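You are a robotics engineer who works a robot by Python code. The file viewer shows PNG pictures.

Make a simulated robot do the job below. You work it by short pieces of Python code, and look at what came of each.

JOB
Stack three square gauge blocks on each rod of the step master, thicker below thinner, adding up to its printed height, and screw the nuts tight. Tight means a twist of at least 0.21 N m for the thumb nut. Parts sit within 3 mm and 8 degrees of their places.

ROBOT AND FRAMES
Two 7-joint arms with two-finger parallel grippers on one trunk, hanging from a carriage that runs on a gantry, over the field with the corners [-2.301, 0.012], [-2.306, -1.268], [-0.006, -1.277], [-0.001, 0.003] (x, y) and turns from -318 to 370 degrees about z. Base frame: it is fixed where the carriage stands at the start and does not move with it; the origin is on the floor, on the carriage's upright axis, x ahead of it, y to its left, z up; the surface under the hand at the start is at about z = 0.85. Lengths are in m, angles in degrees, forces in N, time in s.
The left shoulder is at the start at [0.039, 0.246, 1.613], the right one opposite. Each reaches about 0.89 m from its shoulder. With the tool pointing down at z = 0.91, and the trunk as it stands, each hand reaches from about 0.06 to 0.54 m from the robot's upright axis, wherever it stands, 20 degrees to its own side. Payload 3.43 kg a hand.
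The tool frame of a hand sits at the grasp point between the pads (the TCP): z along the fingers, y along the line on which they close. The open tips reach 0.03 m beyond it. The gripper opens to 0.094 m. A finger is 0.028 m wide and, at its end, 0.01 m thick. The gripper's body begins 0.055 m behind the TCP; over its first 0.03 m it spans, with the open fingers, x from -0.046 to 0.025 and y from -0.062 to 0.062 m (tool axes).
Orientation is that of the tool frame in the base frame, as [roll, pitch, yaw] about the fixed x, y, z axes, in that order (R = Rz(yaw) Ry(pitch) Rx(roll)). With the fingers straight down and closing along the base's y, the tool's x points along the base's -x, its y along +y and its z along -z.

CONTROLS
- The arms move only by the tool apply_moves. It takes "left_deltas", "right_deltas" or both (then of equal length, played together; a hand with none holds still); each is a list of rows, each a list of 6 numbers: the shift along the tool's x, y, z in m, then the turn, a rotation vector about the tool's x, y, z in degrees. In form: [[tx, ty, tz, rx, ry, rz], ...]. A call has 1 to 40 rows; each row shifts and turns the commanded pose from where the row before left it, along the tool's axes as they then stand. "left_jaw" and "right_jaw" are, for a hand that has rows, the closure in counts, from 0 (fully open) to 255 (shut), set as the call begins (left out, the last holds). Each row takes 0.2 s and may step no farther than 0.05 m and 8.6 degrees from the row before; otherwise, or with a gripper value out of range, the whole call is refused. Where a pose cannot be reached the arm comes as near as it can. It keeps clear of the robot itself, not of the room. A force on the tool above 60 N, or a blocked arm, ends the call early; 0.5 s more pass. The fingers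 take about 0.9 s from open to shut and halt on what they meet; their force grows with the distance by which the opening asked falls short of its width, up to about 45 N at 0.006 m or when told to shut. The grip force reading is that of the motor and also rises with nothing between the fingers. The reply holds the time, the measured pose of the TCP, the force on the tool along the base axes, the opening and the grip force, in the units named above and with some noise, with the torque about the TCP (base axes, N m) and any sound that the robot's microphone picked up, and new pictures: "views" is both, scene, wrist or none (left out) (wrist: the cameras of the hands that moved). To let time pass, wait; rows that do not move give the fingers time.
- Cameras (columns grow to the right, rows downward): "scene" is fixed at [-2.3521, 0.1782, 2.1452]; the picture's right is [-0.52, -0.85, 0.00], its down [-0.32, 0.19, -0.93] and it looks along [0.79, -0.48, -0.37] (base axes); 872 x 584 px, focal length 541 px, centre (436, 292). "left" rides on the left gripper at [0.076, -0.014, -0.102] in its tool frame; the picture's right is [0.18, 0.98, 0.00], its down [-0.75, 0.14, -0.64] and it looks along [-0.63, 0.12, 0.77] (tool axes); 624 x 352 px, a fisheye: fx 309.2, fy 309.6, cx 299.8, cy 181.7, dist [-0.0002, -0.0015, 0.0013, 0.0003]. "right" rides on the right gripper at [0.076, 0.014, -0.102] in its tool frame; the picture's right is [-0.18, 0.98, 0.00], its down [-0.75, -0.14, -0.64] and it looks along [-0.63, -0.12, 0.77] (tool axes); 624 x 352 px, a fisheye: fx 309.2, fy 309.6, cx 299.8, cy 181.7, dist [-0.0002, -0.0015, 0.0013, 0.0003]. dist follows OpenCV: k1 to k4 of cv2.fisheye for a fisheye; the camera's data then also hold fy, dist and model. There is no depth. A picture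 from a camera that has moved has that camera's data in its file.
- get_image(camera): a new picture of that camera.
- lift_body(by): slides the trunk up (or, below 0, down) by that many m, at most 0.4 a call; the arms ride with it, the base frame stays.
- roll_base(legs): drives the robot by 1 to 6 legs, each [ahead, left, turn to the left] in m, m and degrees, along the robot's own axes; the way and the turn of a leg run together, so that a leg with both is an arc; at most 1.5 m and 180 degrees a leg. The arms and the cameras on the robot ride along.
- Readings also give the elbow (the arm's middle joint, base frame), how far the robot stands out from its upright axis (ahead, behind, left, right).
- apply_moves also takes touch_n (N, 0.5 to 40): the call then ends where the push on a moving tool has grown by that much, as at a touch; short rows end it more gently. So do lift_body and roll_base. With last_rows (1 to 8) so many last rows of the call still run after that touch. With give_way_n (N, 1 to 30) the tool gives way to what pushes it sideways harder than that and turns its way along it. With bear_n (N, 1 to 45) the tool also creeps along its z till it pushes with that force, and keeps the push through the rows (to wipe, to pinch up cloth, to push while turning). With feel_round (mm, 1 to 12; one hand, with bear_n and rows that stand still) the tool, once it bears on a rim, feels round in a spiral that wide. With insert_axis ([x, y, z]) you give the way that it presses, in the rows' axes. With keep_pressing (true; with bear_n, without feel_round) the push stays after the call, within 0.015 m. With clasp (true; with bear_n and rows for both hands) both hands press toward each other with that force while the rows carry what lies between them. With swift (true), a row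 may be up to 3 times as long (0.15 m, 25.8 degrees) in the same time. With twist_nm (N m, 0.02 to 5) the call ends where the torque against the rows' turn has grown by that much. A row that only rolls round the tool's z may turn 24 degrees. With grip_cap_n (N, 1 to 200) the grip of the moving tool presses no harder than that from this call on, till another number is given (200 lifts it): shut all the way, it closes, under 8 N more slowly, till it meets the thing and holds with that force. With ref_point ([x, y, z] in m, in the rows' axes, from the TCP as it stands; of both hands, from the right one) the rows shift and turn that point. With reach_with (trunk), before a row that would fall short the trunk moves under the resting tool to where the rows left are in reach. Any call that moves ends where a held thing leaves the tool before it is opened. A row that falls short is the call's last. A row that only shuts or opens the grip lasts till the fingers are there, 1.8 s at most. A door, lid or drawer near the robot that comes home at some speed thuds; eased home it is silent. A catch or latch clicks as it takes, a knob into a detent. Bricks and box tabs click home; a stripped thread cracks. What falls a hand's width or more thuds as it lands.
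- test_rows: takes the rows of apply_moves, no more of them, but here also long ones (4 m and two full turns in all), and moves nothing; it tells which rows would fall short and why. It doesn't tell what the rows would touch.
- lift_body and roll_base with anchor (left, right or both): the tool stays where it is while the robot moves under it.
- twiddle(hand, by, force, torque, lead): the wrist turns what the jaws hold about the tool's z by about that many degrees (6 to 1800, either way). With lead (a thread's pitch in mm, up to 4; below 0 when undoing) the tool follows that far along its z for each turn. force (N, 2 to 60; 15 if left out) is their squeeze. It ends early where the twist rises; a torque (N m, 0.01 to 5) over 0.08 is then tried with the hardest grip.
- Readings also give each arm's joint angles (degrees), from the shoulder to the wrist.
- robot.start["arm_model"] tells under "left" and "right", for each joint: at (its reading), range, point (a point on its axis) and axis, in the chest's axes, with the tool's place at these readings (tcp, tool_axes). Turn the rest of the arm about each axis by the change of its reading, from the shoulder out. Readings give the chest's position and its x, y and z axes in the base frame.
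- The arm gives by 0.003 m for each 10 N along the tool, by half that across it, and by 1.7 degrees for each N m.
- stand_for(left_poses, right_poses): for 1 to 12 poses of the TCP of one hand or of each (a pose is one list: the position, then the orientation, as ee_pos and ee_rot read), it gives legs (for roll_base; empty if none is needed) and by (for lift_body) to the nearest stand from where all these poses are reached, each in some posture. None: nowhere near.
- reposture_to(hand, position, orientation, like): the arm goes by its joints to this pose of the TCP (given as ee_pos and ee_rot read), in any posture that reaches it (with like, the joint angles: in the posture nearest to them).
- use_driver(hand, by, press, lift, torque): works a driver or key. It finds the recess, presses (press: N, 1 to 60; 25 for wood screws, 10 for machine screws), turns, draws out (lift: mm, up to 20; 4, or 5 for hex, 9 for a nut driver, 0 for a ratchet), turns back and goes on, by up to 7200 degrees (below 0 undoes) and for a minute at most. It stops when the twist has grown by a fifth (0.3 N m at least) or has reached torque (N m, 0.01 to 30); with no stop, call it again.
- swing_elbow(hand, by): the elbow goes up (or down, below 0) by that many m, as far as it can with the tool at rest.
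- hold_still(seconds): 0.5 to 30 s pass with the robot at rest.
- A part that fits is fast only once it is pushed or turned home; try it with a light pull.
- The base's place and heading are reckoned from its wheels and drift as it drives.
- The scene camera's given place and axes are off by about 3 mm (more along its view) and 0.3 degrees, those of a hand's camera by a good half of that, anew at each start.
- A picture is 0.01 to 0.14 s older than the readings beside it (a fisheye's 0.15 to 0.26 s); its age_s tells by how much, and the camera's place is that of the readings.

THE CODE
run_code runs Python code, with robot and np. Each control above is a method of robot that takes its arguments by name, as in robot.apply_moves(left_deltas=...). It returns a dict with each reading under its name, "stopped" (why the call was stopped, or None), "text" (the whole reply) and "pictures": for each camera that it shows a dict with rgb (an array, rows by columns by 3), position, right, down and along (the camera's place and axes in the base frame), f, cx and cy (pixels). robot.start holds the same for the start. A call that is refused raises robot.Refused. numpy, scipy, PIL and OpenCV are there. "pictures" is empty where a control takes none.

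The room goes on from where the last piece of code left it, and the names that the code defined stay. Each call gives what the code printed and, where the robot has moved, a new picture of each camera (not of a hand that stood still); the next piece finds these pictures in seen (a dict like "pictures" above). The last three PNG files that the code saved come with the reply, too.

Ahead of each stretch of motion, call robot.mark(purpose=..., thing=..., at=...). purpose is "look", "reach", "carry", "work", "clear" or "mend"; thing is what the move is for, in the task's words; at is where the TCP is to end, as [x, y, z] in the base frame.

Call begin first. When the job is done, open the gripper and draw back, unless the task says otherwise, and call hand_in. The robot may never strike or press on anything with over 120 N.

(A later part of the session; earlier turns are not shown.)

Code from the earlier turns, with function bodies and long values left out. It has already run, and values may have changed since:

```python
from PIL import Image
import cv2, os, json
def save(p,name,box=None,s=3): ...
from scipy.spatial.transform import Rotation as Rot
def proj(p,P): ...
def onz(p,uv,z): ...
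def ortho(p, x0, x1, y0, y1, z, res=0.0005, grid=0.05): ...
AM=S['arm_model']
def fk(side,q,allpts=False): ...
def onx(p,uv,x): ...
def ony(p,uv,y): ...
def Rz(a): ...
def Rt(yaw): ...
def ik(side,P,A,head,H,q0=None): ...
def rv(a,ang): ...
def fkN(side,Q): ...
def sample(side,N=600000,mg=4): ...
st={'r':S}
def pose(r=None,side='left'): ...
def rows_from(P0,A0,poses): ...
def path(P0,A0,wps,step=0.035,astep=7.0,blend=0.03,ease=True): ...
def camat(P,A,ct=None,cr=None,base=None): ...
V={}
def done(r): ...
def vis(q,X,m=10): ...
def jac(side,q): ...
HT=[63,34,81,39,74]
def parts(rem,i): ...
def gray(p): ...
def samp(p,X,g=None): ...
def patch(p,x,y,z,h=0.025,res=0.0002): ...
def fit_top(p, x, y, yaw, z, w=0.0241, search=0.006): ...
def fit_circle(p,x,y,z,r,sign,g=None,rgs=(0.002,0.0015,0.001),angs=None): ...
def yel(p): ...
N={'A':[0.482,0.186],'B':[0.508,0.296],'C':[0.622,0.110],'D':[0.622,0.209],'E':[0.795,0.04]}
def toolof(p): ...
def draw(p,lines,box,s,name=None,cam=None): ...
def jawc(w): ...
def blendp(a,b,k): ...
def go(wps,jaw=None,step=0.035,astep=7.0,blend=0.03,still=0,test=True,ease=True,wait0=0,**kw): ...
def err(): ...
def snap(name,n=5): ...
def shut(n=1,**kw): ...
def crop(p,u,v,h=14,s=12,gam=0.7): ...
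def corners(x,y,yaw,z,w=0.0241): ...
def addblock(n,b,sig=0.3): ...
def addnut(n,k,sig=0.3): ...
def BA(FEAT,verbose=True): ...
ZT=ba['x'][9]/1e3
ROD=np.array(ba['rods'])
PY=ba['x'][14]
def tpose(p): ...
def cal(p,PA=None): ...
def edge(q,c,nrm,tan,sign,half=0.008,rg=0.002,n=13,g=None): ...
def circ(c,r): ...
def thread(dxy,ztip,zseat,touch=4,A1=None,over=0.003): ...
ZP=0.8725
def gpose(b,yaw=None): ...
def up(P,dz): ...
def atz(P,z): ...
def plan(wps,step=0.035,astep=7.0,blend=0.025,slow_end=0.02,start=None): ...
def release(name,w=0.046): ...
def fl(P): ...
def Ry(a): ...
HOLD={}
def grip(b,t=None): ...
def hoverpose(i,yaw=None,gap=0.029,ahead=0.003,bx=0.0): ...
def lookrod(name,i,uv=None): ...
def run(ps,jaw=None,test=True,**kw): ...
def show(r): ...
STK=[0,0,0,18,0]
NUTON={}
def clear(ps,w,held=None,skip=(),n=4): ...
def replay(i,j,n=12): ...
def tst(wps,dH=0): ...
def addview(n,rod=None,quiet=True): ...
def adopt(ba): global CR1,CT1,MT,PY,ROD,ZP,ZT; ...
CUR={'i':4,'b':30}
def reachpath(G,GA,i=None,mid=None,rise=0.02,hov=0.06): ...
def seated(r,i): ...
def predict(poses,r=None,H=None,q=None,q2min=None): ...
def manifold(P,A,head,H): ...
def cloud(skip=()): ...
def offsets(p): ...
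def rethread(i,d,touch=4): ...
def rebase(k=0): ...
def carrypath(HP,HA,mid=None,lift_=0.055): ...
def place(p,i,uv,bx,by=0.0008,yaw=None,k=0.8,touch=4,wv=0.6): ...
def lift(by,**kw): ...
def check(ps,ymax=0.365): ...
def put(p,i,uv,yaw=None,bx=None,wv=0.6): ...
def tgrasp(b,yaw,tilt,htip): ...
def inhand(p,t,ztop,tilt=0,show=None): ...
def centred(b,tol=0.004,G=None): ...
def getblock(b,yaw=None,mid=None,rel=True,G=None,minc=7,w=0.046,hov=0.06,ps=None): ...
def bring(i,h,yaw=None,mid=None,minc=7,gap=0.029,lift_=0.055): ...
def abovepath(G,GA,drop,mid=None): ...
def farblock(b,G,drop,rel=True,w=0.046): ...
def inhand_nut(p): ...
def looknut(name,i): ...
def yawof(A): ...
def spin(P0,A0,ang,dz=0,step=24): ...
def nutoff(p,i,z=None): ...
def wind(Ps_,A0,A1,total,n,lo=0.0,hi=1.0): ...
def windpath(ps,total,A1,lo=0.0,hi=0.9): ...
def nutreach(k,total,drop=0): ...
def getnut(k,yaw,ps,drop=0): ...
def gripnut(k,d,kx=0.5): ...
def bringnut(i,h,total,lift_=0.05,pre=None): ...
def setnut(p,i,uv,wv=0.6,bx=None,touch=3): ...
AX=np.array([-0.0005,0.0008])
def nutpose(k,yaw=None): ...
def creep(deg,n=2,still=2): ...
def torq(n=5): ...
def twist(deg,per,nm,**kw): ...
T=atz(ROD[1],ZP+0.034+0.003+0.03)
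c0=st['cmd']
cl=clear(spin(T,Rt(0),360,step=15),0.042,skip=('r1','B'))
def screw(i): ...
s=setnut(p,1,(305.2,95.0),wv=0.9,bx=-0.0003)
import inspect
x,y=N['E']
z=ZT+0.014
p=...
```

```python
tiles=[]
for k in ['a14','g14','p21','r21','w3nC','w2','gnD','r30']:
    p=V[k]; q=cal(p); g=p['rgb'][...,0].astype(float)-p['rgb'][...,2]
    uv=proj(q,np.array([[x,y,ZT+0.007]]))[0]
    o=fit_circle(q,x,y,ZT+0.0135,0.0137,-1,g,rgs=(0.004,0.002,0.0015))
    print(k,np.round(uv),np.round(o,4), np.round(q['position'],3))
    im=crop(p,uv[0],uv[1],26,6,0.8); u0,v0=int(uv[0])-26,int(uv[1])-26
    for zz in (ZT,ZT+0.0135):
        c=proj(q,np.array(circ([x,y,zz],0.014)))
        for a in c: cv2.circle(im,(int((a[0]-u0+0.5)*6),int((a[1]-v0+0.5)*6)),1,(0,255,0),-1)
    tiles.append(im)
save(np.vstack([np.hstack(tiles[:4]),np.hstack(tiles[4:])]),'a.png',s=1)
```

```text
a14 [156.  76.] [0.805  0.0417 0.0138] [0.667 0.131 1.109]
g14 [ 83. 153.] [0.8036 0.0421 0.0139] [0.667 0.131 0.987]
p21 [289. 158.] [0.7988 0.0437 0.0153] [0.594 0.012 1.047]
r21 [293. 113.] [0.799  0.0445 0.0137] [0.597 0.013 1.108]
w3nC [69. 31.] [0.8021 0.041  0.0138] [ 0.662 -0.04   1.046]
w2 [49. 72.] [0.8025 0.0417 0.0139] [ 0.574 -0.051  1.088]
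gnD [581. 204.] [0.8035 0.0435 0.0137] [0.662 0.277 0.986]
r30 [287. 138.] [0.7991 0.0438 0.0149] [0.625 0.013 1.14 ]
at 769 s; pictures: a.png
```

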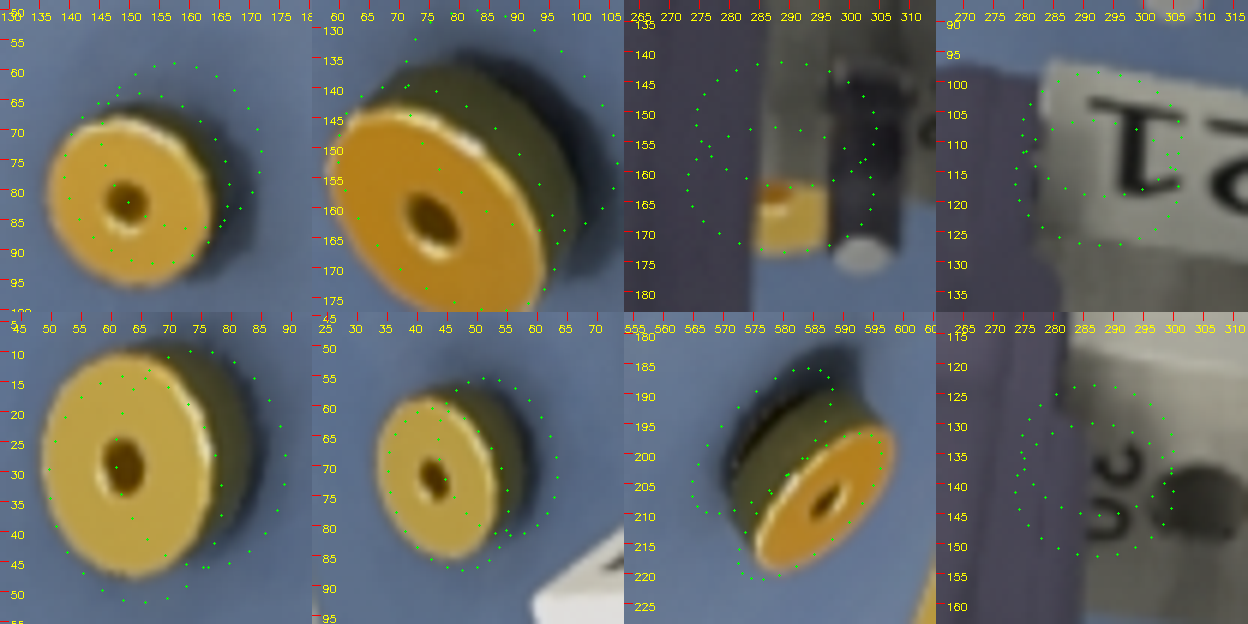

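```python
N['E']=[0.8033,0.0420]
print(AM['left']['range'], st['r']['chest position'], st['r']['left_joint angles'], np.round(st['cmd'][0],4), yawof(st['cmd'][1]))
P0,A0=st['cmd']
def epath(total,drop,zmid=1.05):
    y=yawof(A0)+total; G,GA=nutpose('E',y); T=up(G,drop)
    base=plan([(atz(P0,1.005),A0),(np.array([P0[0]+0.05,0.05,zmid]),A0),(np.array([0.70,0.06,max(zmid,T[2])]),A0),(T,A0)],step=0.04,blend=0.025)
    return y,G,GA,windpath(base,total,GA,0.05,0.95)
for total in(190,215):
  for drop in(0.14,0.16,0.18,0.2):
    y,G,GA,ps=epath(total,drop)
    print(total,drop,len(ps),np.round(ps[-1][0],3)); check(ps)
    clear(ps+[(G,GA)],0.05)
```

```text
[[-66.0, 170.0], [-23.0, 147.0], [-147.0, 147.0], [2.0, 144.0], [-84.0, 84.0], [-115.0, 115.0], [-172.0, 172.0]] [-0.0009, -0.0003, 1.5609] [29.0, 56.0, -73.5, 87.4, -49.3, -28.6, -102.8] [0.4916 0.0198 0.9387] 105.97342781145723
190 0.14 26 [0.804 0.041 1.024]
   elbow ymax 0.297 end [0.496 0.1   1.395] q end [ 49.  30.  19.  10.  -9. -65. -45.] err 0.0003 | every row is in reach
   clearance [(8.4, 'nut0', 'fing1', 1), (8.6, 'nut2', 'fing-1', 2), (10.7, 'nut1', 'tip-1', 0), (10.8, 'nutE', 'tip-1', 26)]
190 0.16 26 [0.804 0.041 1.044]
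   elbow ymax 0.297 end [0.509 0.107 1.419] q end [ 53.  34.   6.   5. -30. -61. -23.] err 0.0000 | every row is in reach
   clearance [(8.4, 'nut0', 'fing1', 1), (8.6, 'nut2', 'fing-1', 2), (10.7, 'nut1', 'tip-1', 0), (10.8, 'nutE', 'tip-1', 26)]
190 0.18 26 [0.804 0.041 1.064]
   elbow ymax 0.297 end [0.516 0.108 1.434] q end [ 56.  36.  -3.   4. -42. -58. -11.] err 0.0000 | every row is in reach
   clearance [(8.4, 'nut0', 'fing1', 1), (8.6, 'nut2', 'fing-1', 2), (10.7, 'nut1', 'tip-1', 0), (10.8, 'nutE', 'tip-1', 26)]
190 0.2 26 [0.804 0.041 1.084]
   elbow ymax 0.298 end [0.521 0.107 1.448] q end [ 59.  37. -10.   3. -52. -54.  -1.] err 0.0004 | every row is in reach
   clearance [(8.4, 'nut0', 'fing1', 1), (8.6, 'nut2', 'fing-1', 2), (10.7, 'nut1', 'tip-1', 0), (10.8, 'nutE', 'tip-1', 26)]
215 0.14 30 [0.804 0.041 1.024]
   elbow ymax 0.297 end [0.496 0.1   1.395] q end [ 49.  30.  19.  10.  -9. -65. -20.] err 0.0003 | every row is in reach
   clearance [(8.4, 'nut0', 'fing1', 1), (8.6, 'nut2', 'fing-1', 2), (10.6, 'stack2', 'fing-1', 2), (10.7, 'nut1', 'tip-1', 0)]
215 0.16 30 [0.804 0.041 1.044]
   elbow ymax 0.297 end [0.51  0.106 1.42 ] q end [ 54.  34.   6.   5. -30. -61.   2.] err 0.0000 | every row is in reach
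   clearance [(8.4, 'nut0', 'fing1', 1), (8.6, 'nut2', 'fing-1', 2), (10.6, 'stack2', 'fing-1', 2), (10.7, 'nut1', 'tip-1', 0)]
215 0.18 30 [0.804 0.041 1.064]
   elbow ymax 0.298 end [0.516 0.108 1.435] q end [ 57.  36.  -3.   3. -42. -58.  14.] err 0.0001 | every row is in reach
   clearance [(8.4, 'nut0', 'fing1', 1), (8.6, 'nut2', 'fing-1', 2), (10.6, 'stack2', 'fing-1', 2), (10.7, 'nut1', 'tip-1', 0)]
215 0.2 30 [0.804 0.041 1.084]
   elbow ymax 0.298 end [0.521 0.107 1.448] q end [ 59.  37. -11.   3. -52. -54.  24.] err 0.0000 | every row is in reach
   clearance [(8.4, 'nut0', 'fing1', 1), (8.6, 'nut2', 'fing-1', 2), (10.6, 'stack2', 'fing-1', 2), (10.7, 'nut1', 'tip-1', 0)]
at 769 s; pictures: scene
```

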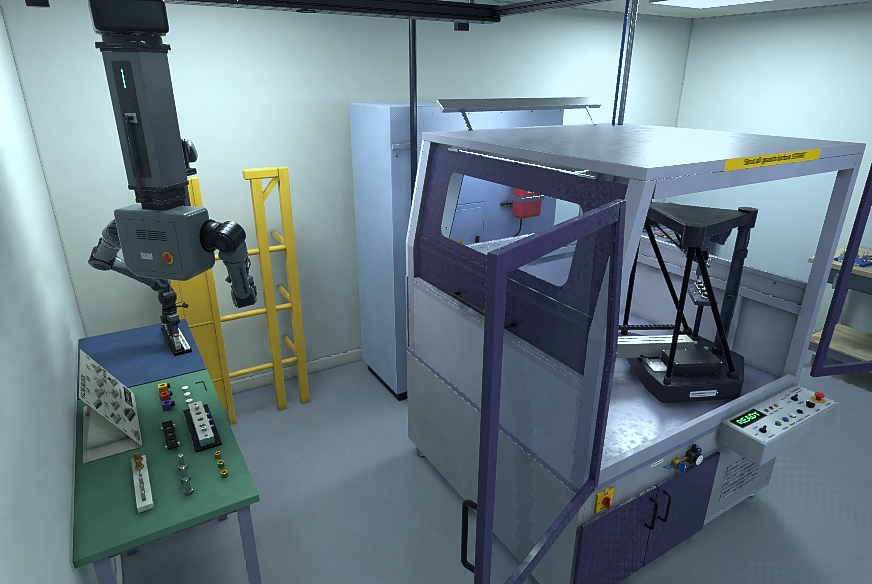

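```python
for drop in(0.14,0.17,0.2):
    y,G,GA,ps=epath(215,drop)
    for dx in(0.005,0.01,0.02,0.03):
        t=robot.test_rows(left_deltas=rows_from(*st['cmd'],ps+[(ps[-1][0]+[dx,0,0],GA)]))['text']
        print(drop,dx,t[:150])
y,G,GA,ps=epath(215,0.17)
for (P,A),(q,E,e) in zip(ps,predict(ps,q2min=0)): print(np.round(P,3),round(yawof(A)),np.round(q),np.round(E,3),round(e,4))
print(st['r']['right_ee_pos'],st['r'].get('right_elbow'))
```

```text
0.14 0.005 every row is in reach
0.14 0.01 left hand would fall short: row 31 (row 31: the arm is stretched; short by 0.008 m and 0.0 degrees; the last pose is in reach with the trunk moved by 
0.14 0.02 left hand would fall short: row 31 (row 31: the arm is stretched; short by 0.018 m and 0.0 degrees; the last pose is in reach with the trunk moved by 
0.14 0.03 left hand would fall short: row 31 (row 31: the arm is stretched; short by 0.028 m and 0.0 degrees; the last pose is in reach with the trunk moved by 
0.17 0.005 every row is in reach
0.17 0.01 every row is in reach
0.17 0.02 every row is in reach
0.17 0.03 left hand would fall short: row 31 (row 31: the arm is stretched; short by 0.012 m and 0.0 degrees; the last pose is in reach with the trunk moved by 
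0.2 0.005 every row is in reach
0.2 0.01 every row is in reach
0.2 0.02 every row is in reach
0.2 0.03 every row is in reach
[0.492 0.02  0.947] 106 [  29.   57.  -73.   89.  -50.  -29. -102.] [0.47  0.254 1.381] 0.0
[0.492 0.02  0.955] 110 [ 29.  57. -72.  90. -52. -29. -97.] [0.47  0.257 1.384] 0.0
[0.492 0.02  0.968] 118 [ 29.  59. -70.  92. -54. -29. -88.] [0.471 0.262 1.389] 0.0
[0.493 0.021 0.983] 126 [ 28.  60. -68.  95. -56. -30. -79.] [0.472 0.268 1.395] 0.0
[0.496 0.022 0.998] 134 [ 28.  61. -66.  97. -59. -29. -70.] [0.473 0.274 1.401] 0.0
[0.503 0.027 1.01 ] 142 [ 28.  63. -64.  98. -60. -29. -62.] [0.474 0.28  1.408] 0.0
[0.51  0.031 1.021] 150 [ 27.  64. -62.  99. -62. -28. -53.] [0.475 0.285 1.415] 0.0
[0.521 0.037 1.03 ] 158 [ 27.  66. -61.  99. -63. -26. -46.] [0.476 0.291 1.422] 0.0
[0.532 0.043 1.04 ] 166 [ 27.  67. -59.  99. -64. -25. -39.] [0.477 0.296 1.429] 0.0
[0.545 0.047 1.045] 174 [ 27.  68. -58.  98. -64. -23. -33.] [0.477 0.297 1.432] 0.0
[0.559 0.05  1.049] -178 [ 27.  68. -56.  96. -65. -22. -27.] [0.478 0.298 1.434] 0.0
[0.574 0.052 1.051] -170 [ 28.  67. -55.  93. -66. -21. -21.] [0.479 0.296 1.433] 0.0
[0.59  0.053 1.051] -162 [ 28.  67. -54.  90. -67. -20. -15.] [0.48  0.291 1.431] 0.0
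[0.606 0.054 1.052] -154 [ 29.  66. -53.  87. -67. -20. -10.] [0.481 0.286 1.428] 0.0
[0.622 0.055 1.052] -147 [ 30.  64. -52.  83. -68. -19.  -5.] [0.483 0.28  1.425] 0.0
[0.638 0.056 1.053] -139 [ 31.  63. -51.  79. -69. -19.   0.] [0.484 0.274 1.422] 0.0
[0.654 0.057 1.053] -131 [ 32.  62. -50.  75. -70. -19.   5.] [0.486 0.266 1.418] 0.0
[0.67  0.058 1.054] -123 [ 34.  60. -49.  70. -71. -19.   9.] [0.488 0.257 1.415] 0.0
[0.685 0.058 1.054] -115 [ 35.  58. -48.  65. -72. -19.  14.] [0.491 0.245 1.412] 0.0
[0.701 0.058 1.054] -107 [ 38.  56. -47.  59. -72. -20.  18.] [0.494 0.232 1.409] 0.0
[0.717 0.057 1.054] -99 [ 40.  54. -47.  53. -73. -21.  21.] [0.497 0.216 1.408] 0.0
[0.733 0.054 1.054] -91 [ 43.  51. -46.  45. -73. -22.  24.] [0.501 0.196 1.407] 0.0
[0.748 0.051 1.054] -83 [ 47.  48. -46.  36. -72. -23.  26.] [0.506 0.172 1.41 ] 0.0
[0.764 0.048 1.054] -75 [ 52.  43. -47.  23. -70. -23.  26.] [0.511 0.138 1.418] 0.0
[0.78  0.046 1.054] -67 [ 58.  37. -27.   4. -60. -39.  10.] [0.515 0.101 1.435] 0.0
[0.789 0.044 1.054] -59 [ 56.  36. -13.   4. -52. -50.   6.] [0.515 0.107 1.432] 0.0
[0.795 0.043 1.054] -51 [ 56.  36.  -7.   3. -47. -53.   8.] [0.515 0.107 1.432] 0.0
[0.799 0.042 1.054] -43 [ 56.  35.  -3.   3. -42. -56.  10.] [0.514 0.107 1.431] 0.0
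[0.802 0.042 1.054] -39 [ 56.  35.  -1.   3. -39. -58.  11.] [0.514 0.107 1.43 ] 0.0
[0.804 0.041 1.054] -39 [ 55.  35.   1.   4. -37. -59.   8.] [0.513 0.107 1.428] 0.0
[0.3358, -0.3207, 1.1209] [-0.0092, -0.2531, 1.2513]
at 769 s; pictures: scene
```

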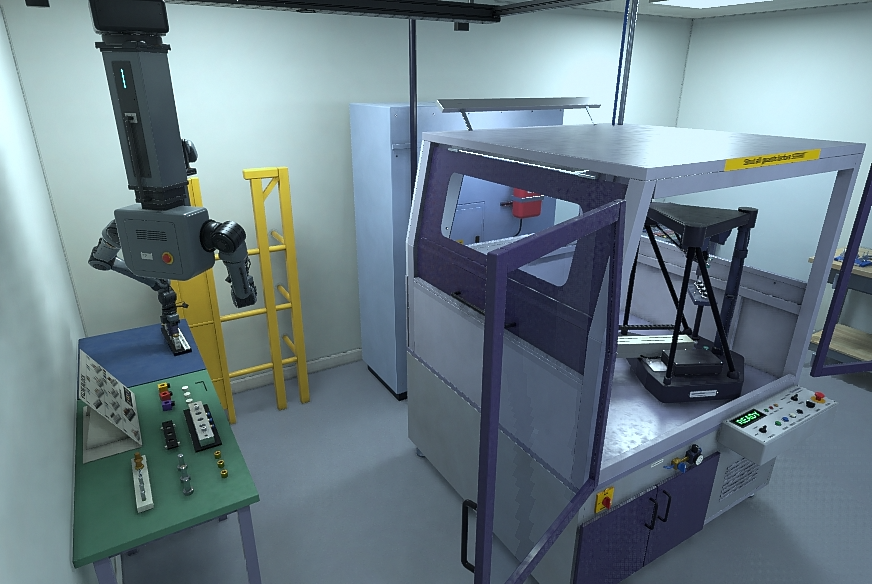

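```python
drop=0.18
y,G,GA,ps=epath(215,drop,1.055)
assert check(ps) and clear(ps+[(G,GA)],0.05)>7
robot.mark(purpose='reach',thing='thumb nut',at=fl(G))
r=run(ps,jaw=jawc(0.05)); err(); print(r['left_joint angles'],r['chest position'],r['left_elbow'] if 'left_elbow' in r else '')
p=snap('hnE',2); c,d=nutoff(p,0,ZT+0.0135)
P,A=pose(r); dev=np.linalg.norm((P-st['cmd'][0])[:2]); ang=np.degrees(Rot.from_matrix(A@GA.T).magnitude()); print(dev,ang)
if dev<0.003 and ang<1.5 and abs(P[2]-st['cmd'][0][2])<0.002 and np.linalg.norm(d)<0.005:
    lift(-drop); err(); p=snap('anE',3); c,d=nutoff(p,0,ZT+0.0135)
```

```text
elbow ymax 0.299 end [0.516 0.108 1.435] q end [ 57.  36.  -3.   4. -42. -58.  14.] err 0.0001 | every row is in reach
   clearance [(8.4, 'nut0', 'fing1', 1), (8.6, 'nut2', 'fing-1', 2), (10.6, 'stack2', 'fing-1', 2), (10.7, 'nut1', 'tip-1', 0)]
t 775.5   pos [0.8025, 0.0432, 1.0656] rot [-180.0, 0.1, 140.9] F [0.1, -0.8, -0.1] T [0.03, 0.01, 0.0] w 0.0501 gf 0.0
   q [54.4, 36.2, -2.0, 7.0, -45.2, -58.4, 17.1] elbow [0.5101, 0.1135, 1.4273] H 1.5613
   read-cmd [-1.4  1.9  1.2] [-0.06 -0.08 -0.07] cam-cmd [-1.8  0.6  0.4] [ 0.03 -0.18 -0.13]
[54.4, 36.2, -2.0, 7.0, -45.2, -58.4, 17.1] [-0.0034, 0.0003, 1.5613] [0.5101, 0.1135, 1.4273]
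   nut at [0.8008 0.043 ] r 13.64 bore [0.8007 0.043  0.0036] off axis (fwd,left) mm [-1.88 -0.86] yaw -39
0.0023796152929426496 0.12406305705864655
t 778.2   pos [0.8016, 0.0413, 0.8866] rot [179.9, 0.1, 140.8] F [0.2, -0.7, 0.3] T [0.0, 0.0, -0.03] w 0.0501 gf 0.1
   q [54.5, 36.3, -2.3, 7.2, -45.7, -58.4, 17.6] elbow [0.5111, 0.1155, 1.2452] H 1.3808
   read-cmd [-2.3  0.   2.2] [ 0.01 -0.14 -0.17] cam-cmd [-1.5  1.2  2.8] [ 0.05 -0.33 -0.05]
   nut at [0.8013 0.0432] r 13.77 bore [0.8014 0.0432 0.0039] off axis (fwd,left) mm [-1.46  0.47] yaw -39
at 778 s; pictures: scene, right, left
```

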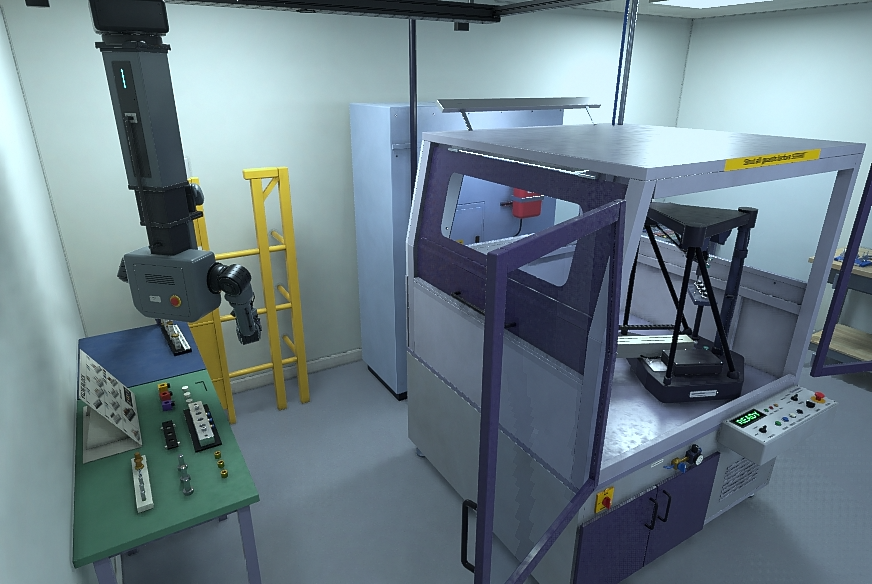

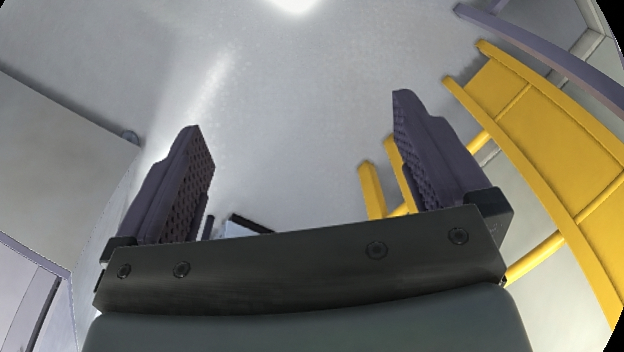

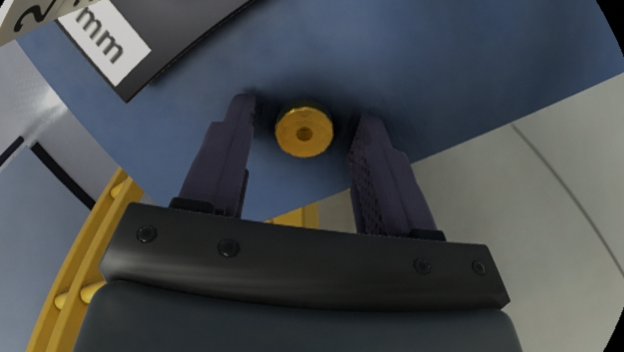

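```python
P0,A0=st['cmd']; e=(d-AX)*[0.6,0.9]; Pg=P0+Rz(yawof(A0))@np.r_[e,-0.002]
r=run([(Pg,A0)],jaw=255)
if r['left_finger_force']<30: r=shut(1)
err()
p=snap('gnE',4); P,A=tpose(p); yaw=yawof(A); z=Rz(-yaw)@A[:,2]; tilt=np.degrees(np.arctan2(-z[0],-z[2])); zc=0.5*P[2]+0.5*r['left_ee_pos'][2]
HOLD.clear(); HOLD.update(b='nE',t=13.5,tilt=tilt,ztop=ZT+0.0137-zc,zbot=ZT-zc,yaw=yaw); print('   hold',HOLD,r['left_grip_width'])
h=inhand_nut(p); print(h)
```

```text
t 779.1   pos [0.8019, 0.0438, 0.883] rot [179.9, 0.0, 140.8] F [-1.1, -0.3, -0.9] T [0.01, 0.02, 0.01] w 0.0265 gf 45.0
   q [53.1, 36.2, -0.6, 8.9, -45.5, -59.4, 17.3] elbow [0.5124, 0.1155, 1.2406] H 1.3809
   read-cmd [-1.4  2.4  0.6] [ 0.08 -0.06 -0.17] cam-cmd [-2.   2.6 -0.2] [ 0.04 -0.21 -0.12]
   hold {'b': 'nE', 't': 13.5, 'tilt': np.float64(-0.06997996570216149), 'ztop': np.float64(-0.019201087838158215), 'zbot': np.float64(-0.03290108783815826), 'yaw': np.float64(-39.17212538174831)} 0.0265
   nut rim [-0.48  0.84 13.67] bore [0.19 0.4  3.54]
{'hx': np.float64(0.00018504591863697872), 'hy': np.float64(0.00040048721774918776), 'ox': np.float64(-0.0004837285290371824), 'oy': np.float64(0.0008418319991790361), 'fb': np.float64(-0.00014934130520010184), 'q': {'f': 309.2, 'fy': 309.6, 'cx': 299.8, 'cy': 181.7, 'dist': array([-0.0002, -0.0015,  0.0013,  0.0003]), 'model': 'fisheye', 'rgb': array([[[  0,   0,   0],
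        [  0,   0,   0],
        [  0,   0,   0],
        ...,
        [  0,   0,   0],
        [  0,   0,   0],
        [  0,   0,   0]],

       [[  0,   0,   0],
        [  0,   0,   0],
        [  0,   0,   0],
        ...,
        [  0,   0,   0],
        [  0,   0,   0],
        [  0,   0,   0]],

       [[  0,   0,   0],
        [  0,   0,   0],
        [ 23,  23,  22],
        ...,
        [  0,   0,   0],
        [  0,   0,   0],
        [  0,   0,   0]],

       ...,

       [[132, 142, 156],
        [132, 142, 156],
        [131, 142, 156],
        ...,
        [  0,   0,   0],
        [  0,   0,   0],
        [  0,   0,   0]],

       [[132, 141, 155],
        [132, 142, 156],
        [132, 143, 157],
        ...,
        [  0,   0,   0],
        [  1,   0,   0],
        [  1,   0,   0]],

       [[132, 141, 155],
        [132, 142, 155],
        [131, 142, 156],
        ...,
        [  0,   0,   0],
        [  0,   0,   0],
        [  0,   0,   0]]], shape=(352, 624, 3), dtype=uint8), 'position': array([-0.07582691, -0.01526187,  0.10244947]), 'right': array([-0.18480341,  0.98277433, -0.00152078]), 'down': array([0.75227516, 0.14245517, 0.64326402]), 'along': array([ 0.63240001,  0.11773334, -0.76564292])}}
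at 779 s; pictures: scene, left
```

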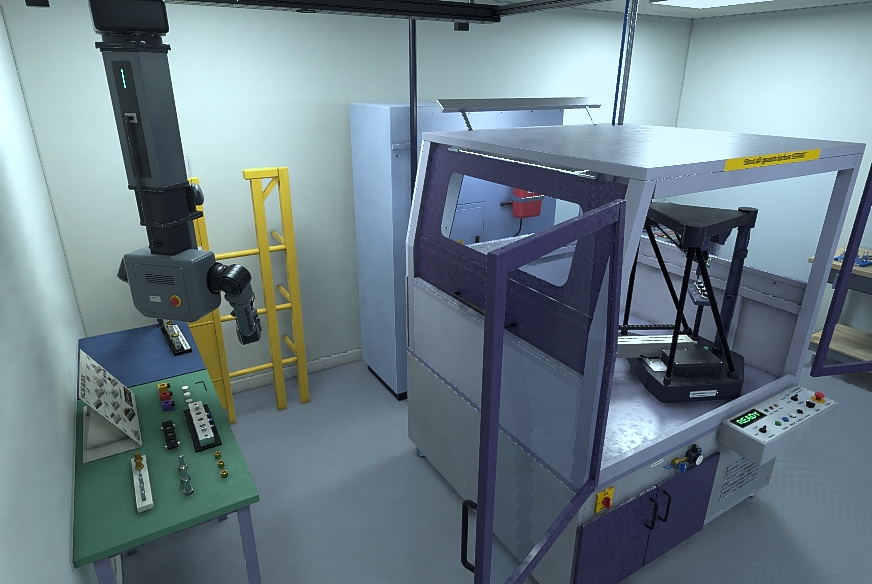

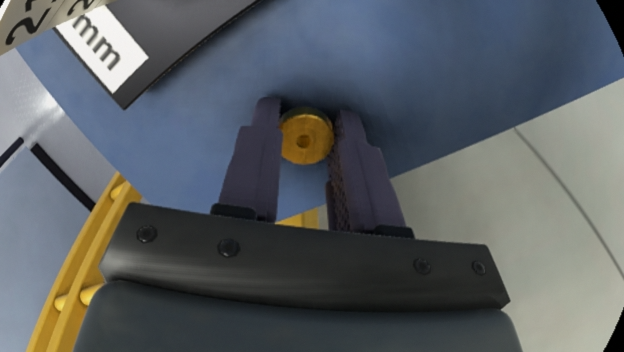

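```python
HP,HA=hoverpose(4,PY,bx=h['hx']); L=round(float(HP[2]-st['cmd'][0][2]),3); print(HP,L)
robot.mark(purpose='carry',thing='thumb nut to the 74 mm rod',at=fl(atz(ROD[4],ROD[4][2]-0.012-HOLD['zbot'])))
lift(L); err()
P0,A0=st['cmd']; total=(PY-yawof(A0))%360
pre=plan([(HP,A0)],step=0.025)
ps=windpath(pre,total,HA,0,0.92)
for (P,A),(q,E,e) in zip(ps+[(up(HP,-0.046),HA)],predict(ps+[(up(HP,-0.046),HA)],q2min=0)): print(np.round(P,3),round(yawof(A)),np.round(q),np.round(E,3),round(e,4))
assert check(ps+[(up(HP,-0.046),HA)])
p=bringnut(4,h,total,lift_=0,pre=pre)
```

```text
[0.69755068 0.03347207 1.02392557] 0.142
t 781.4   pos [0.8023, 0.0422, 1.0253] rot [179.9, 0.0, 140.8] F [-0.8, 0.0, -0.1] T [0.0, -0.02, -0.02] w 0.0265 gf 44.9
   q [53.0, 36.1, -0.2, 9.0, -45.0, -59.7, 16.9] elbow [0.5098, 0.1188, 1.3816] H 1.5226
   read-cmd [-1.   0.8  0.9] [ 0.08 -0.06 -0.17] cam-cmd [-1.1  1.3  0.2] [-0.   -0.21  0.  ]
[0.793 0.041 1.024] -32 [ 51.  37.  -4.  13. -53. -57.  33.] [0.508 0.122 1.375] 0.0
[0.772 0.039 1.024] -26 [ 44.  39.  -7.  25. -65. -55.  56.] [0.496 0.143 1.352] 0.0
[0.75  0.037 1.024] -19 [ 38.  39.  -4.  35. -72. -56.  72.] [0.483 0.161 1.332] 0.0
[0.729 0.036 1.024] -13 [ 32.  38.   0.  44. -78. -58.  85.] [0.469 0.173 1.314] 0.0
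[0.708 0.034 1.024] -6 [ 28.  37.   4.  51. -83. -59.  98.] [0.455 0.182 1.299] 0.0
[0.701 0.034 1.024] 1 [ 28.  42.  -7.  54. -83. -50. 112.] [0.462 0.197 1.31 ] 0.0
[0.698 0.033 1.024] 3 [ 27.  43.  -9.  55. -83. -48. 117.] [0.463 0.201 1.312] 0.0
[0.698 0.033 0.978] 3 [ 27.  40. -12.  48. -72. -46. 107.] [0.458 0.191 1.303] 0.0
   elbow ymax 0.201 end [0.458 0.191 1.303] q end [ 27.  40. -12.  48. -72. -46. 107.] err 0.0000 | every row is in reach
   elbow ymax 0.201 end [0.463 0.201 1.312] q end [ 27.  43.  -9.  55. -83. -48. 117.] err 0.0000 | every row is in reach
   clearance [(29.0, 'rod4', 'held', 6), (44.6, 'stack4', 'held', 6), (76.4, 'nut3', 'held', 6), (82.9, 'rod3', 'held', 6)]
t 783.5   pos [0.6972, 0.0341, 1.0248] rot [180.0, 0.1, -176.2] F [-0.6, 0.7, 0.1] T [0.0, -0.02, -0.02] w 0.0265 gf 45.4
   q [24.6, 25.0, 28.9, 55.5, -83.5, -82.1, 95.6] elbow [0.4188, 0.15, 1.2586] H 1.5231
    {'left_mean force': [-0.29, 0.33, -1.07]}
   read-cmd [-0.4  0.6  0.9] [ 0.   -0.03  0.34] cam-cmd [-1.2  0.6  1. ] [ 0.08 -0.19  0.22]
   nut rim [-0.41  0.67 13.6 ] bore [0.05 0.82 3.64]
   expect tip at [302.8  97.6]
at 784 s; pictures: scene, right, left, a.png
```

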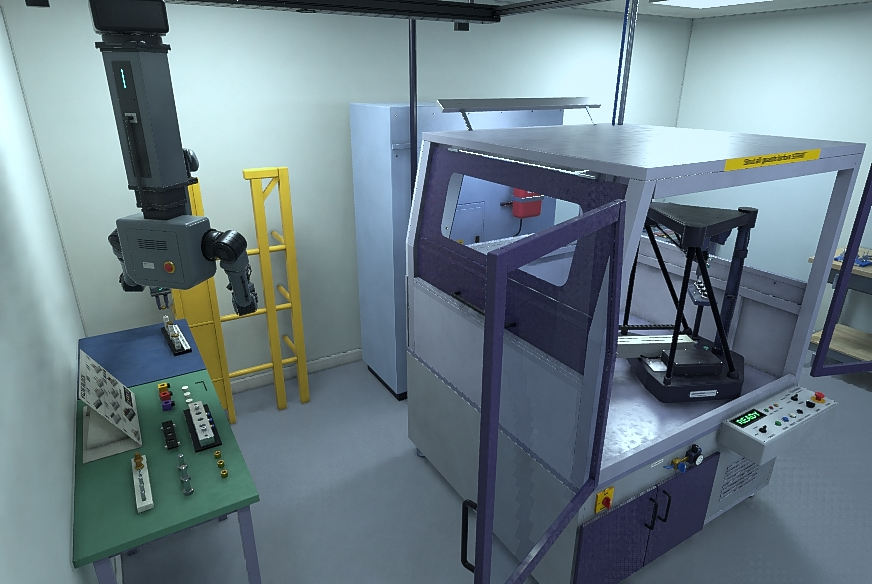

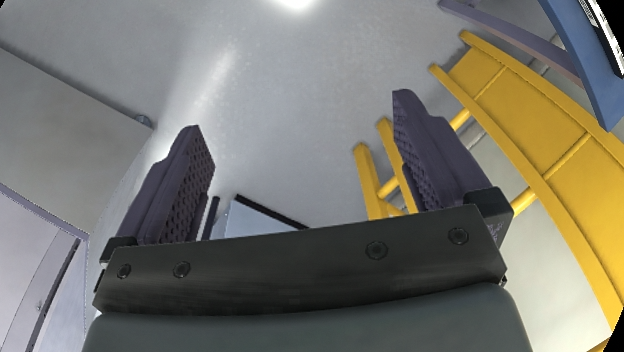

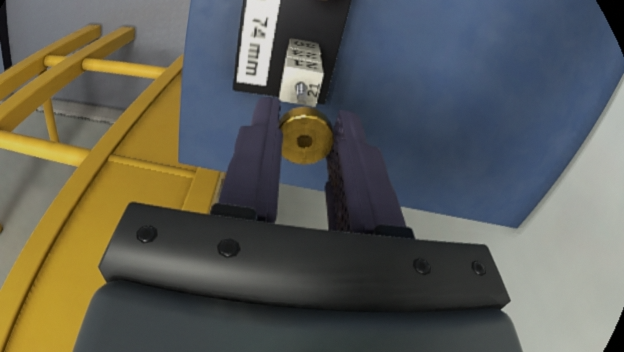

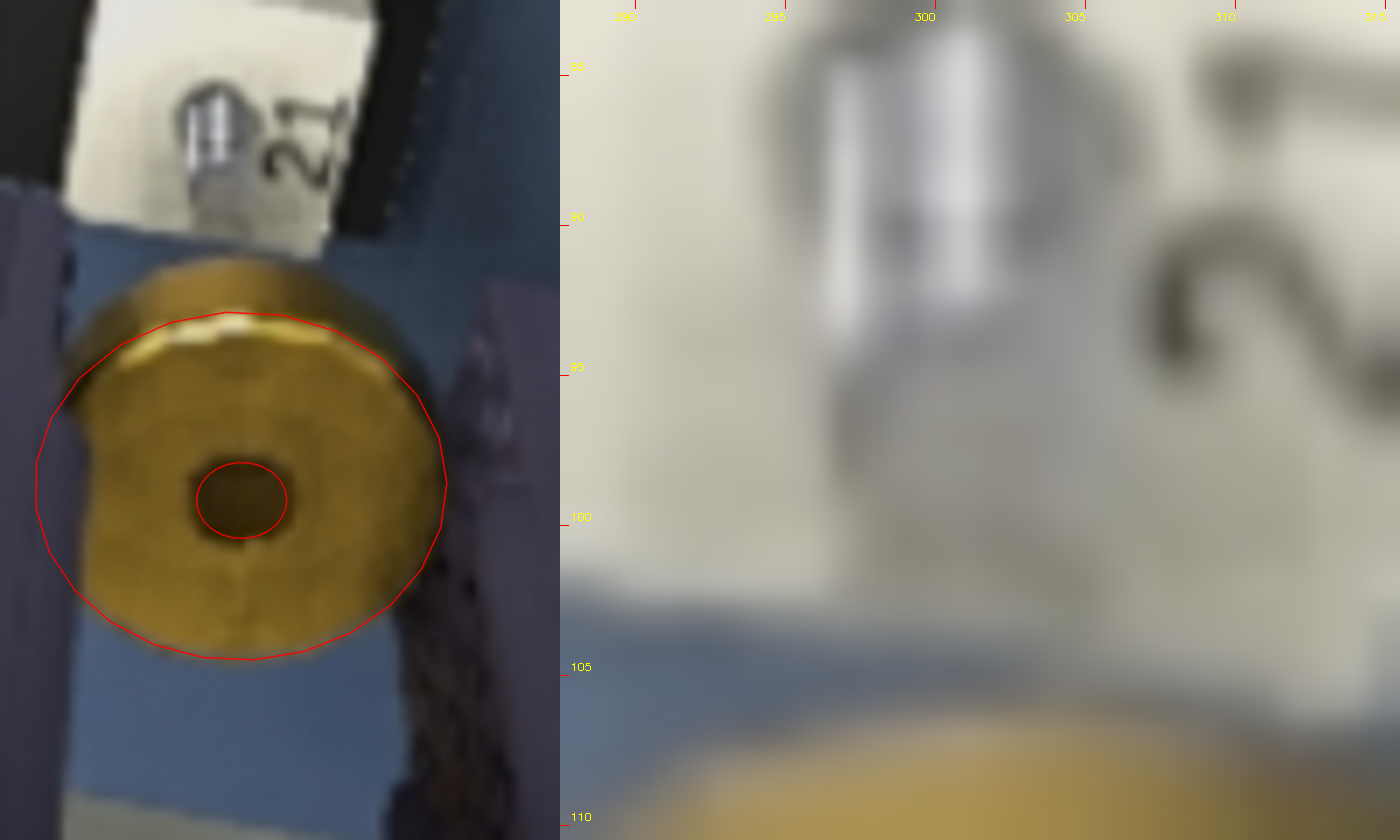

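```python
q=cal(p); a=p['rgb'][80:108,288:316].astype(float)
g=np.clip((a.mean(2)-110)/(200-110),0,1)*255; b=np.clip((a[...,2]-a[...,0]+25)/35,0,1)*255
s=24; ims=[]
for m in(g,b):
    im=np.array(Image.fromarray(m.astype(np.uint8)).resize((28*s,28*s),Image.BICUBIC).convert('RGB'))
    for k in range(28):
        if (288+k)%5==0: cv2.line(im,(k*s+s//2,0),(k*s+s//2,8),(255,0,0)); cv2.putText(im,str(288+k),(k*s-6,20),0,0.4,(255,0,0))
        if (80+k)%5==0: cv2.line(im,(0,k*s+s//2),(8,k*s+s//2),(255,0,0)); cv2.putText(im,str(80+k),(10,k*s+14),0,0.4,(255,0,0))
    X=onz(q,(301.3,96.7),ROD[4][2])
    for zz,rr in((0,0.0027),(-0.0156,0.003)):
        for u in proj(q,np.array(circ(up(X,zz),rr))): cv2.circle(im,(int((u[0]-288+0.5)*s),int((u[1]-80+0.5)*s)),2,(0,200,0),-1)
    ims.append(im)
save(np.hstack(ims),'a.png',s=1); print((X-ROD[4])*1e3)
f=fit_top(q,*ROD[4][:2],PY,ZP+0.074,search=0.003); print({k:f[k] for k in('x','y','yaw','w')} if f else None)
NUTON['E']=4; offsets(p); del NUTON['E']
```

```text
[-0.32395997 -0.98964122  0.        ]
{'x': np.float64(0.694582361064021), 'y': np.float64(0.032517536157235905), 'yaw': np.float64(3.9637584855241133), 'w': np.float64(0.024276835242642056)}
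[0.6968 0.0341 1.0249] [('stack4', -0.1, -1.6, 4.0, 24.3)]
at 784 s; pictures: a.png
```

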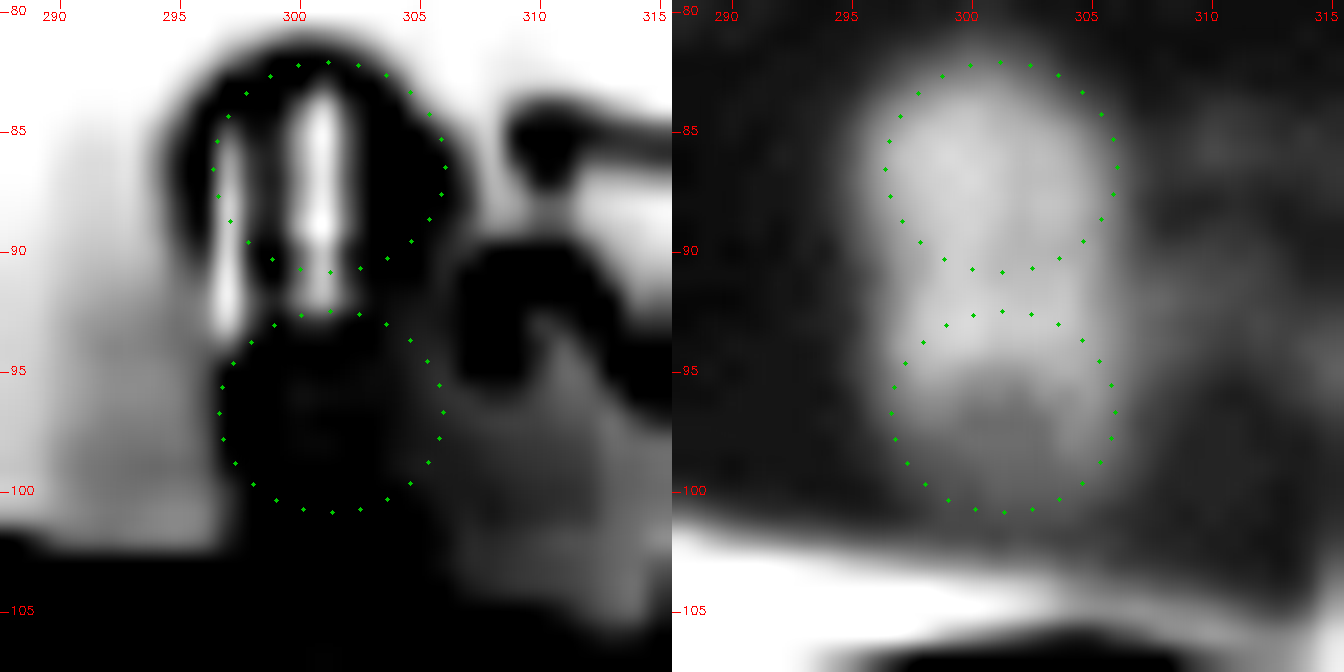

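```python
s=setnut(p,4,(301.2,97.0),wv=0.9)
```

```text
rod diff [-0.1 -1.   0. ]
   lean [-0.04  0.11  0.  ]
   shift seen [-2.24 -1.81] reckoned [-2.91 -0.2 ]
t 787.5 STOP stopped in row 15 (left hand): the force on the tool changed by as much as was asked; the comma pos [0.6947, 0.0335, 0.9835] rot [179.9, 0.1, -176.4] F [1.1, 0.6, 0.5] T [0.01, -0.01, 0.01] w 0.0264 gf 44.4
   q [20.9, 26.0, 22.2, 54.1, -67.2, -74.6, 84.4] elbow [0.4083, 0.1637, 1.2529] H 1.5226
   read-cmd [-0.5  1.7  0. ] [ 0.1  -0.02  0.14] cam-cmd [ 0.3  1.1 -0.2] [ 0.12 -0.16  0.11]
   sunk over the tip by 11.4 mm
at 788 s; pictures: scene, left
```

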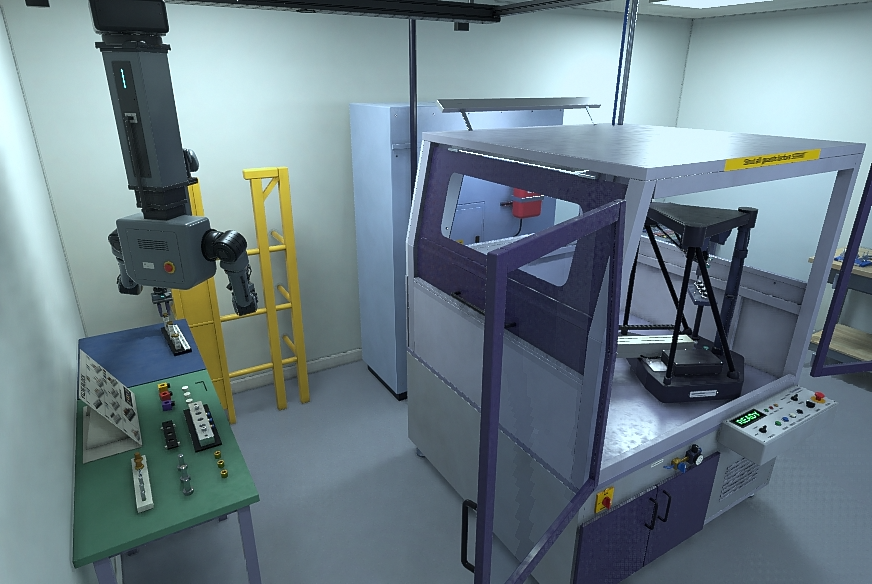

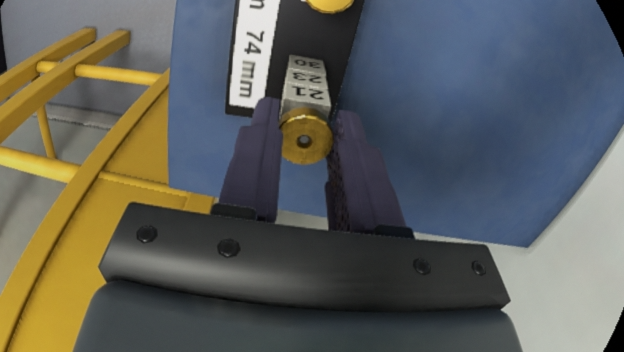

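```python
r=screw(4); print(r['text'][:400])
```

```text
t 849.1   pos [0.6948, 0.0336, 0.9788] rot [-179.5, -0.5, -97.1] F [-1.0, 0.3, 0.3] T [0.02, 0.01, 0.01] w 0.0425 gf 0.1
   q [49.8, 54.2, -75.5, 56.2, -60.9, -7.8, -145.0] elbow [0.5052, 0.1998, 1.3827] H 1.5226
    {'left_mean force': [0.57, 0.37, -0.19], 'fingers rolled': 1180.0, 'strokes': 7}
t 896.0 STOP the twist at the wrist rose to the torque asked for pos [0.6964, 0.0335, 0.9772] rot [179.8, 0.6, 40.7] F [-0.3, -0.7, 0.1] T [-0.01, -0.01, -0.02] w 0.0411 gf 0.0
   q [38.1, 49.6, -47.6, 50.7, -68.3, -21.5, -19.4] elbow [0.4883, 0.1991, 1.3467] H 1.5226
    {'left_mean force': [0.0, 0.03, -0.08], 'fingers rolled': 395.0, 'strokes': 5}
   rolled in all 1575.0
   nut at [0.6975 0.0328] r 13.82 bore [0.6972 0.0329 0.0042] off axis (fwd,left) mm [-0.74  1.09] yaw -139
t: 896.0
left_ee_pos: [0.6964, 0.0335, 0.9772]
left_ee_rot: [179.8, 0.6, 40.7]
left_wrist_force: [-0.3, -0.7, 0.1]
left_mean force: [0.0, 0.03, -0.08]
left_torque: [-0.01, -0.01, -0.02]
left_grip_width: 0.0411
left_finger_force: 0.0
left_joint angles: [38.1, 49.6, -47.6, 50.7, -68.3, -21.5, -19.4]
left_elbow: [0.4883, 0.1991, 1.3467]
right_ee_pos: [0.3361, -0.3223, 1.0841]
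right_ee_rot: [180.0, 0.
at 896 s; pictures: scene, left, a.png
```

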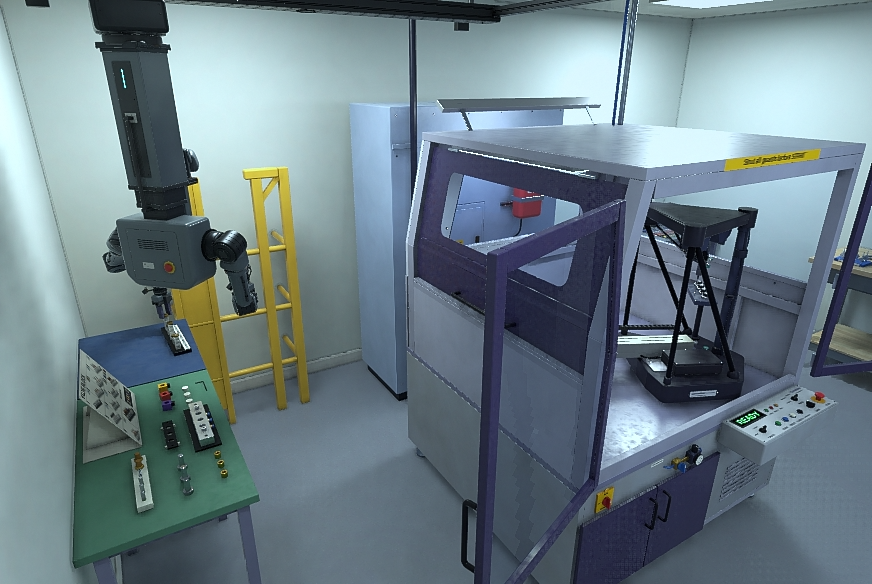

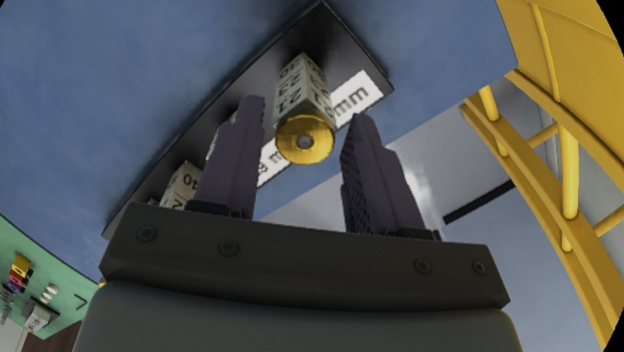

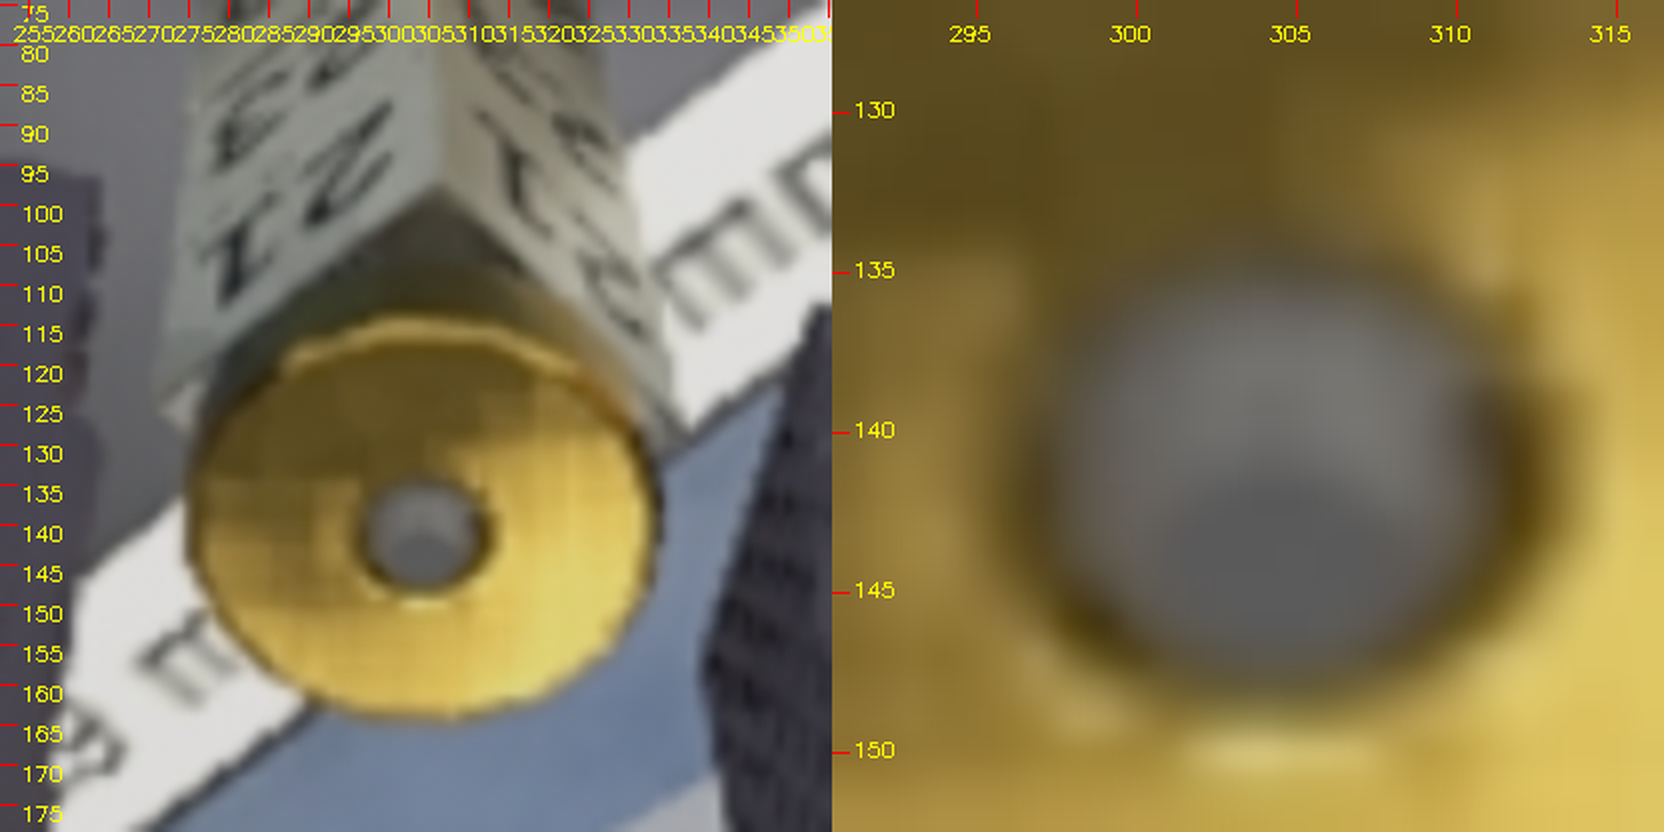

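```python
NUTON['E']=4; CUR.update(i=4)
P0,A0=st['cmd']; F=np.array([0.56,0.085,1.11]); FA=Rt(-90+PY)
ps=plan([(atz(P0,1.05),A0),(F,FA)],step=0.035,blend=0.03); ps+=[ps[-1]]*2
ok=check(ps); c1=clear(ps,0.094); c2=clear(ps,0.041)
assert ok and c1>7
robot.mark(purpose='clear',thing='step master',at=fl(F))
r=run(ps,jaw=0); err(); p=snap('final',6)
im=np.array(Image.fromarray(((p['rgb'][0:200,110:510]/255.)**0.8*255).astype(np.uint8)).resize((1600,800),Image.BICUBIC)); save(im,'a.png',s=1)
save(np.hstack([crop(V[k],304,140,16,9,0.8) for k in('w0b','w1','w2','w3nC','w4')]),'b.png',s=1)
```

```text
elbow ymax 0.344 end [0.466 0.344 1.445] q end [ 12.  78. -30. 110. -77. -17.  71.] err 0.0000 | every row is in reach
   clearance [(29.1, 'stack4', 'tip-1', 0), (31.3, 'nut4', 'tip-1', 0), (37.2, 'nut3', 'tip-1', 0), (42.3, 'rod4', 'tip-1', 0)]
   clearance [(4.8, 'nut4', 'tip-1', 0), (6.8, 'stack4', 'tip-1', 0), (15.8, 'rod4', 'tip-1', 0), (38.5, 'nut3', 'tip-1', 0)]
t 898.9   pos [0.5588, 0.0844, 1.1097] rot [180.0, -0.2, 93.5] F [-0.9, -0.5, -0.3] T [0.06, -0.02, -0.01] w 0.0941 gf 0.0
   q [25.5, 80.9, -46.8, 110.5, -73.1, -15.0, 72.4] elbow [0.4738, 0.3417, 1.4633] H 1.5231
    {'left_mean force': [-0.02, -0.01, -0.22]}
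   read-cmd [-1.2 -0.6 -0.3] [0.2  0.01 0.04] cam-cmd [-0.   0.  -0.9] [ 0.12 -0.09  0.12]
at 899 s; pictures: scene, left, a.png, b.png
```

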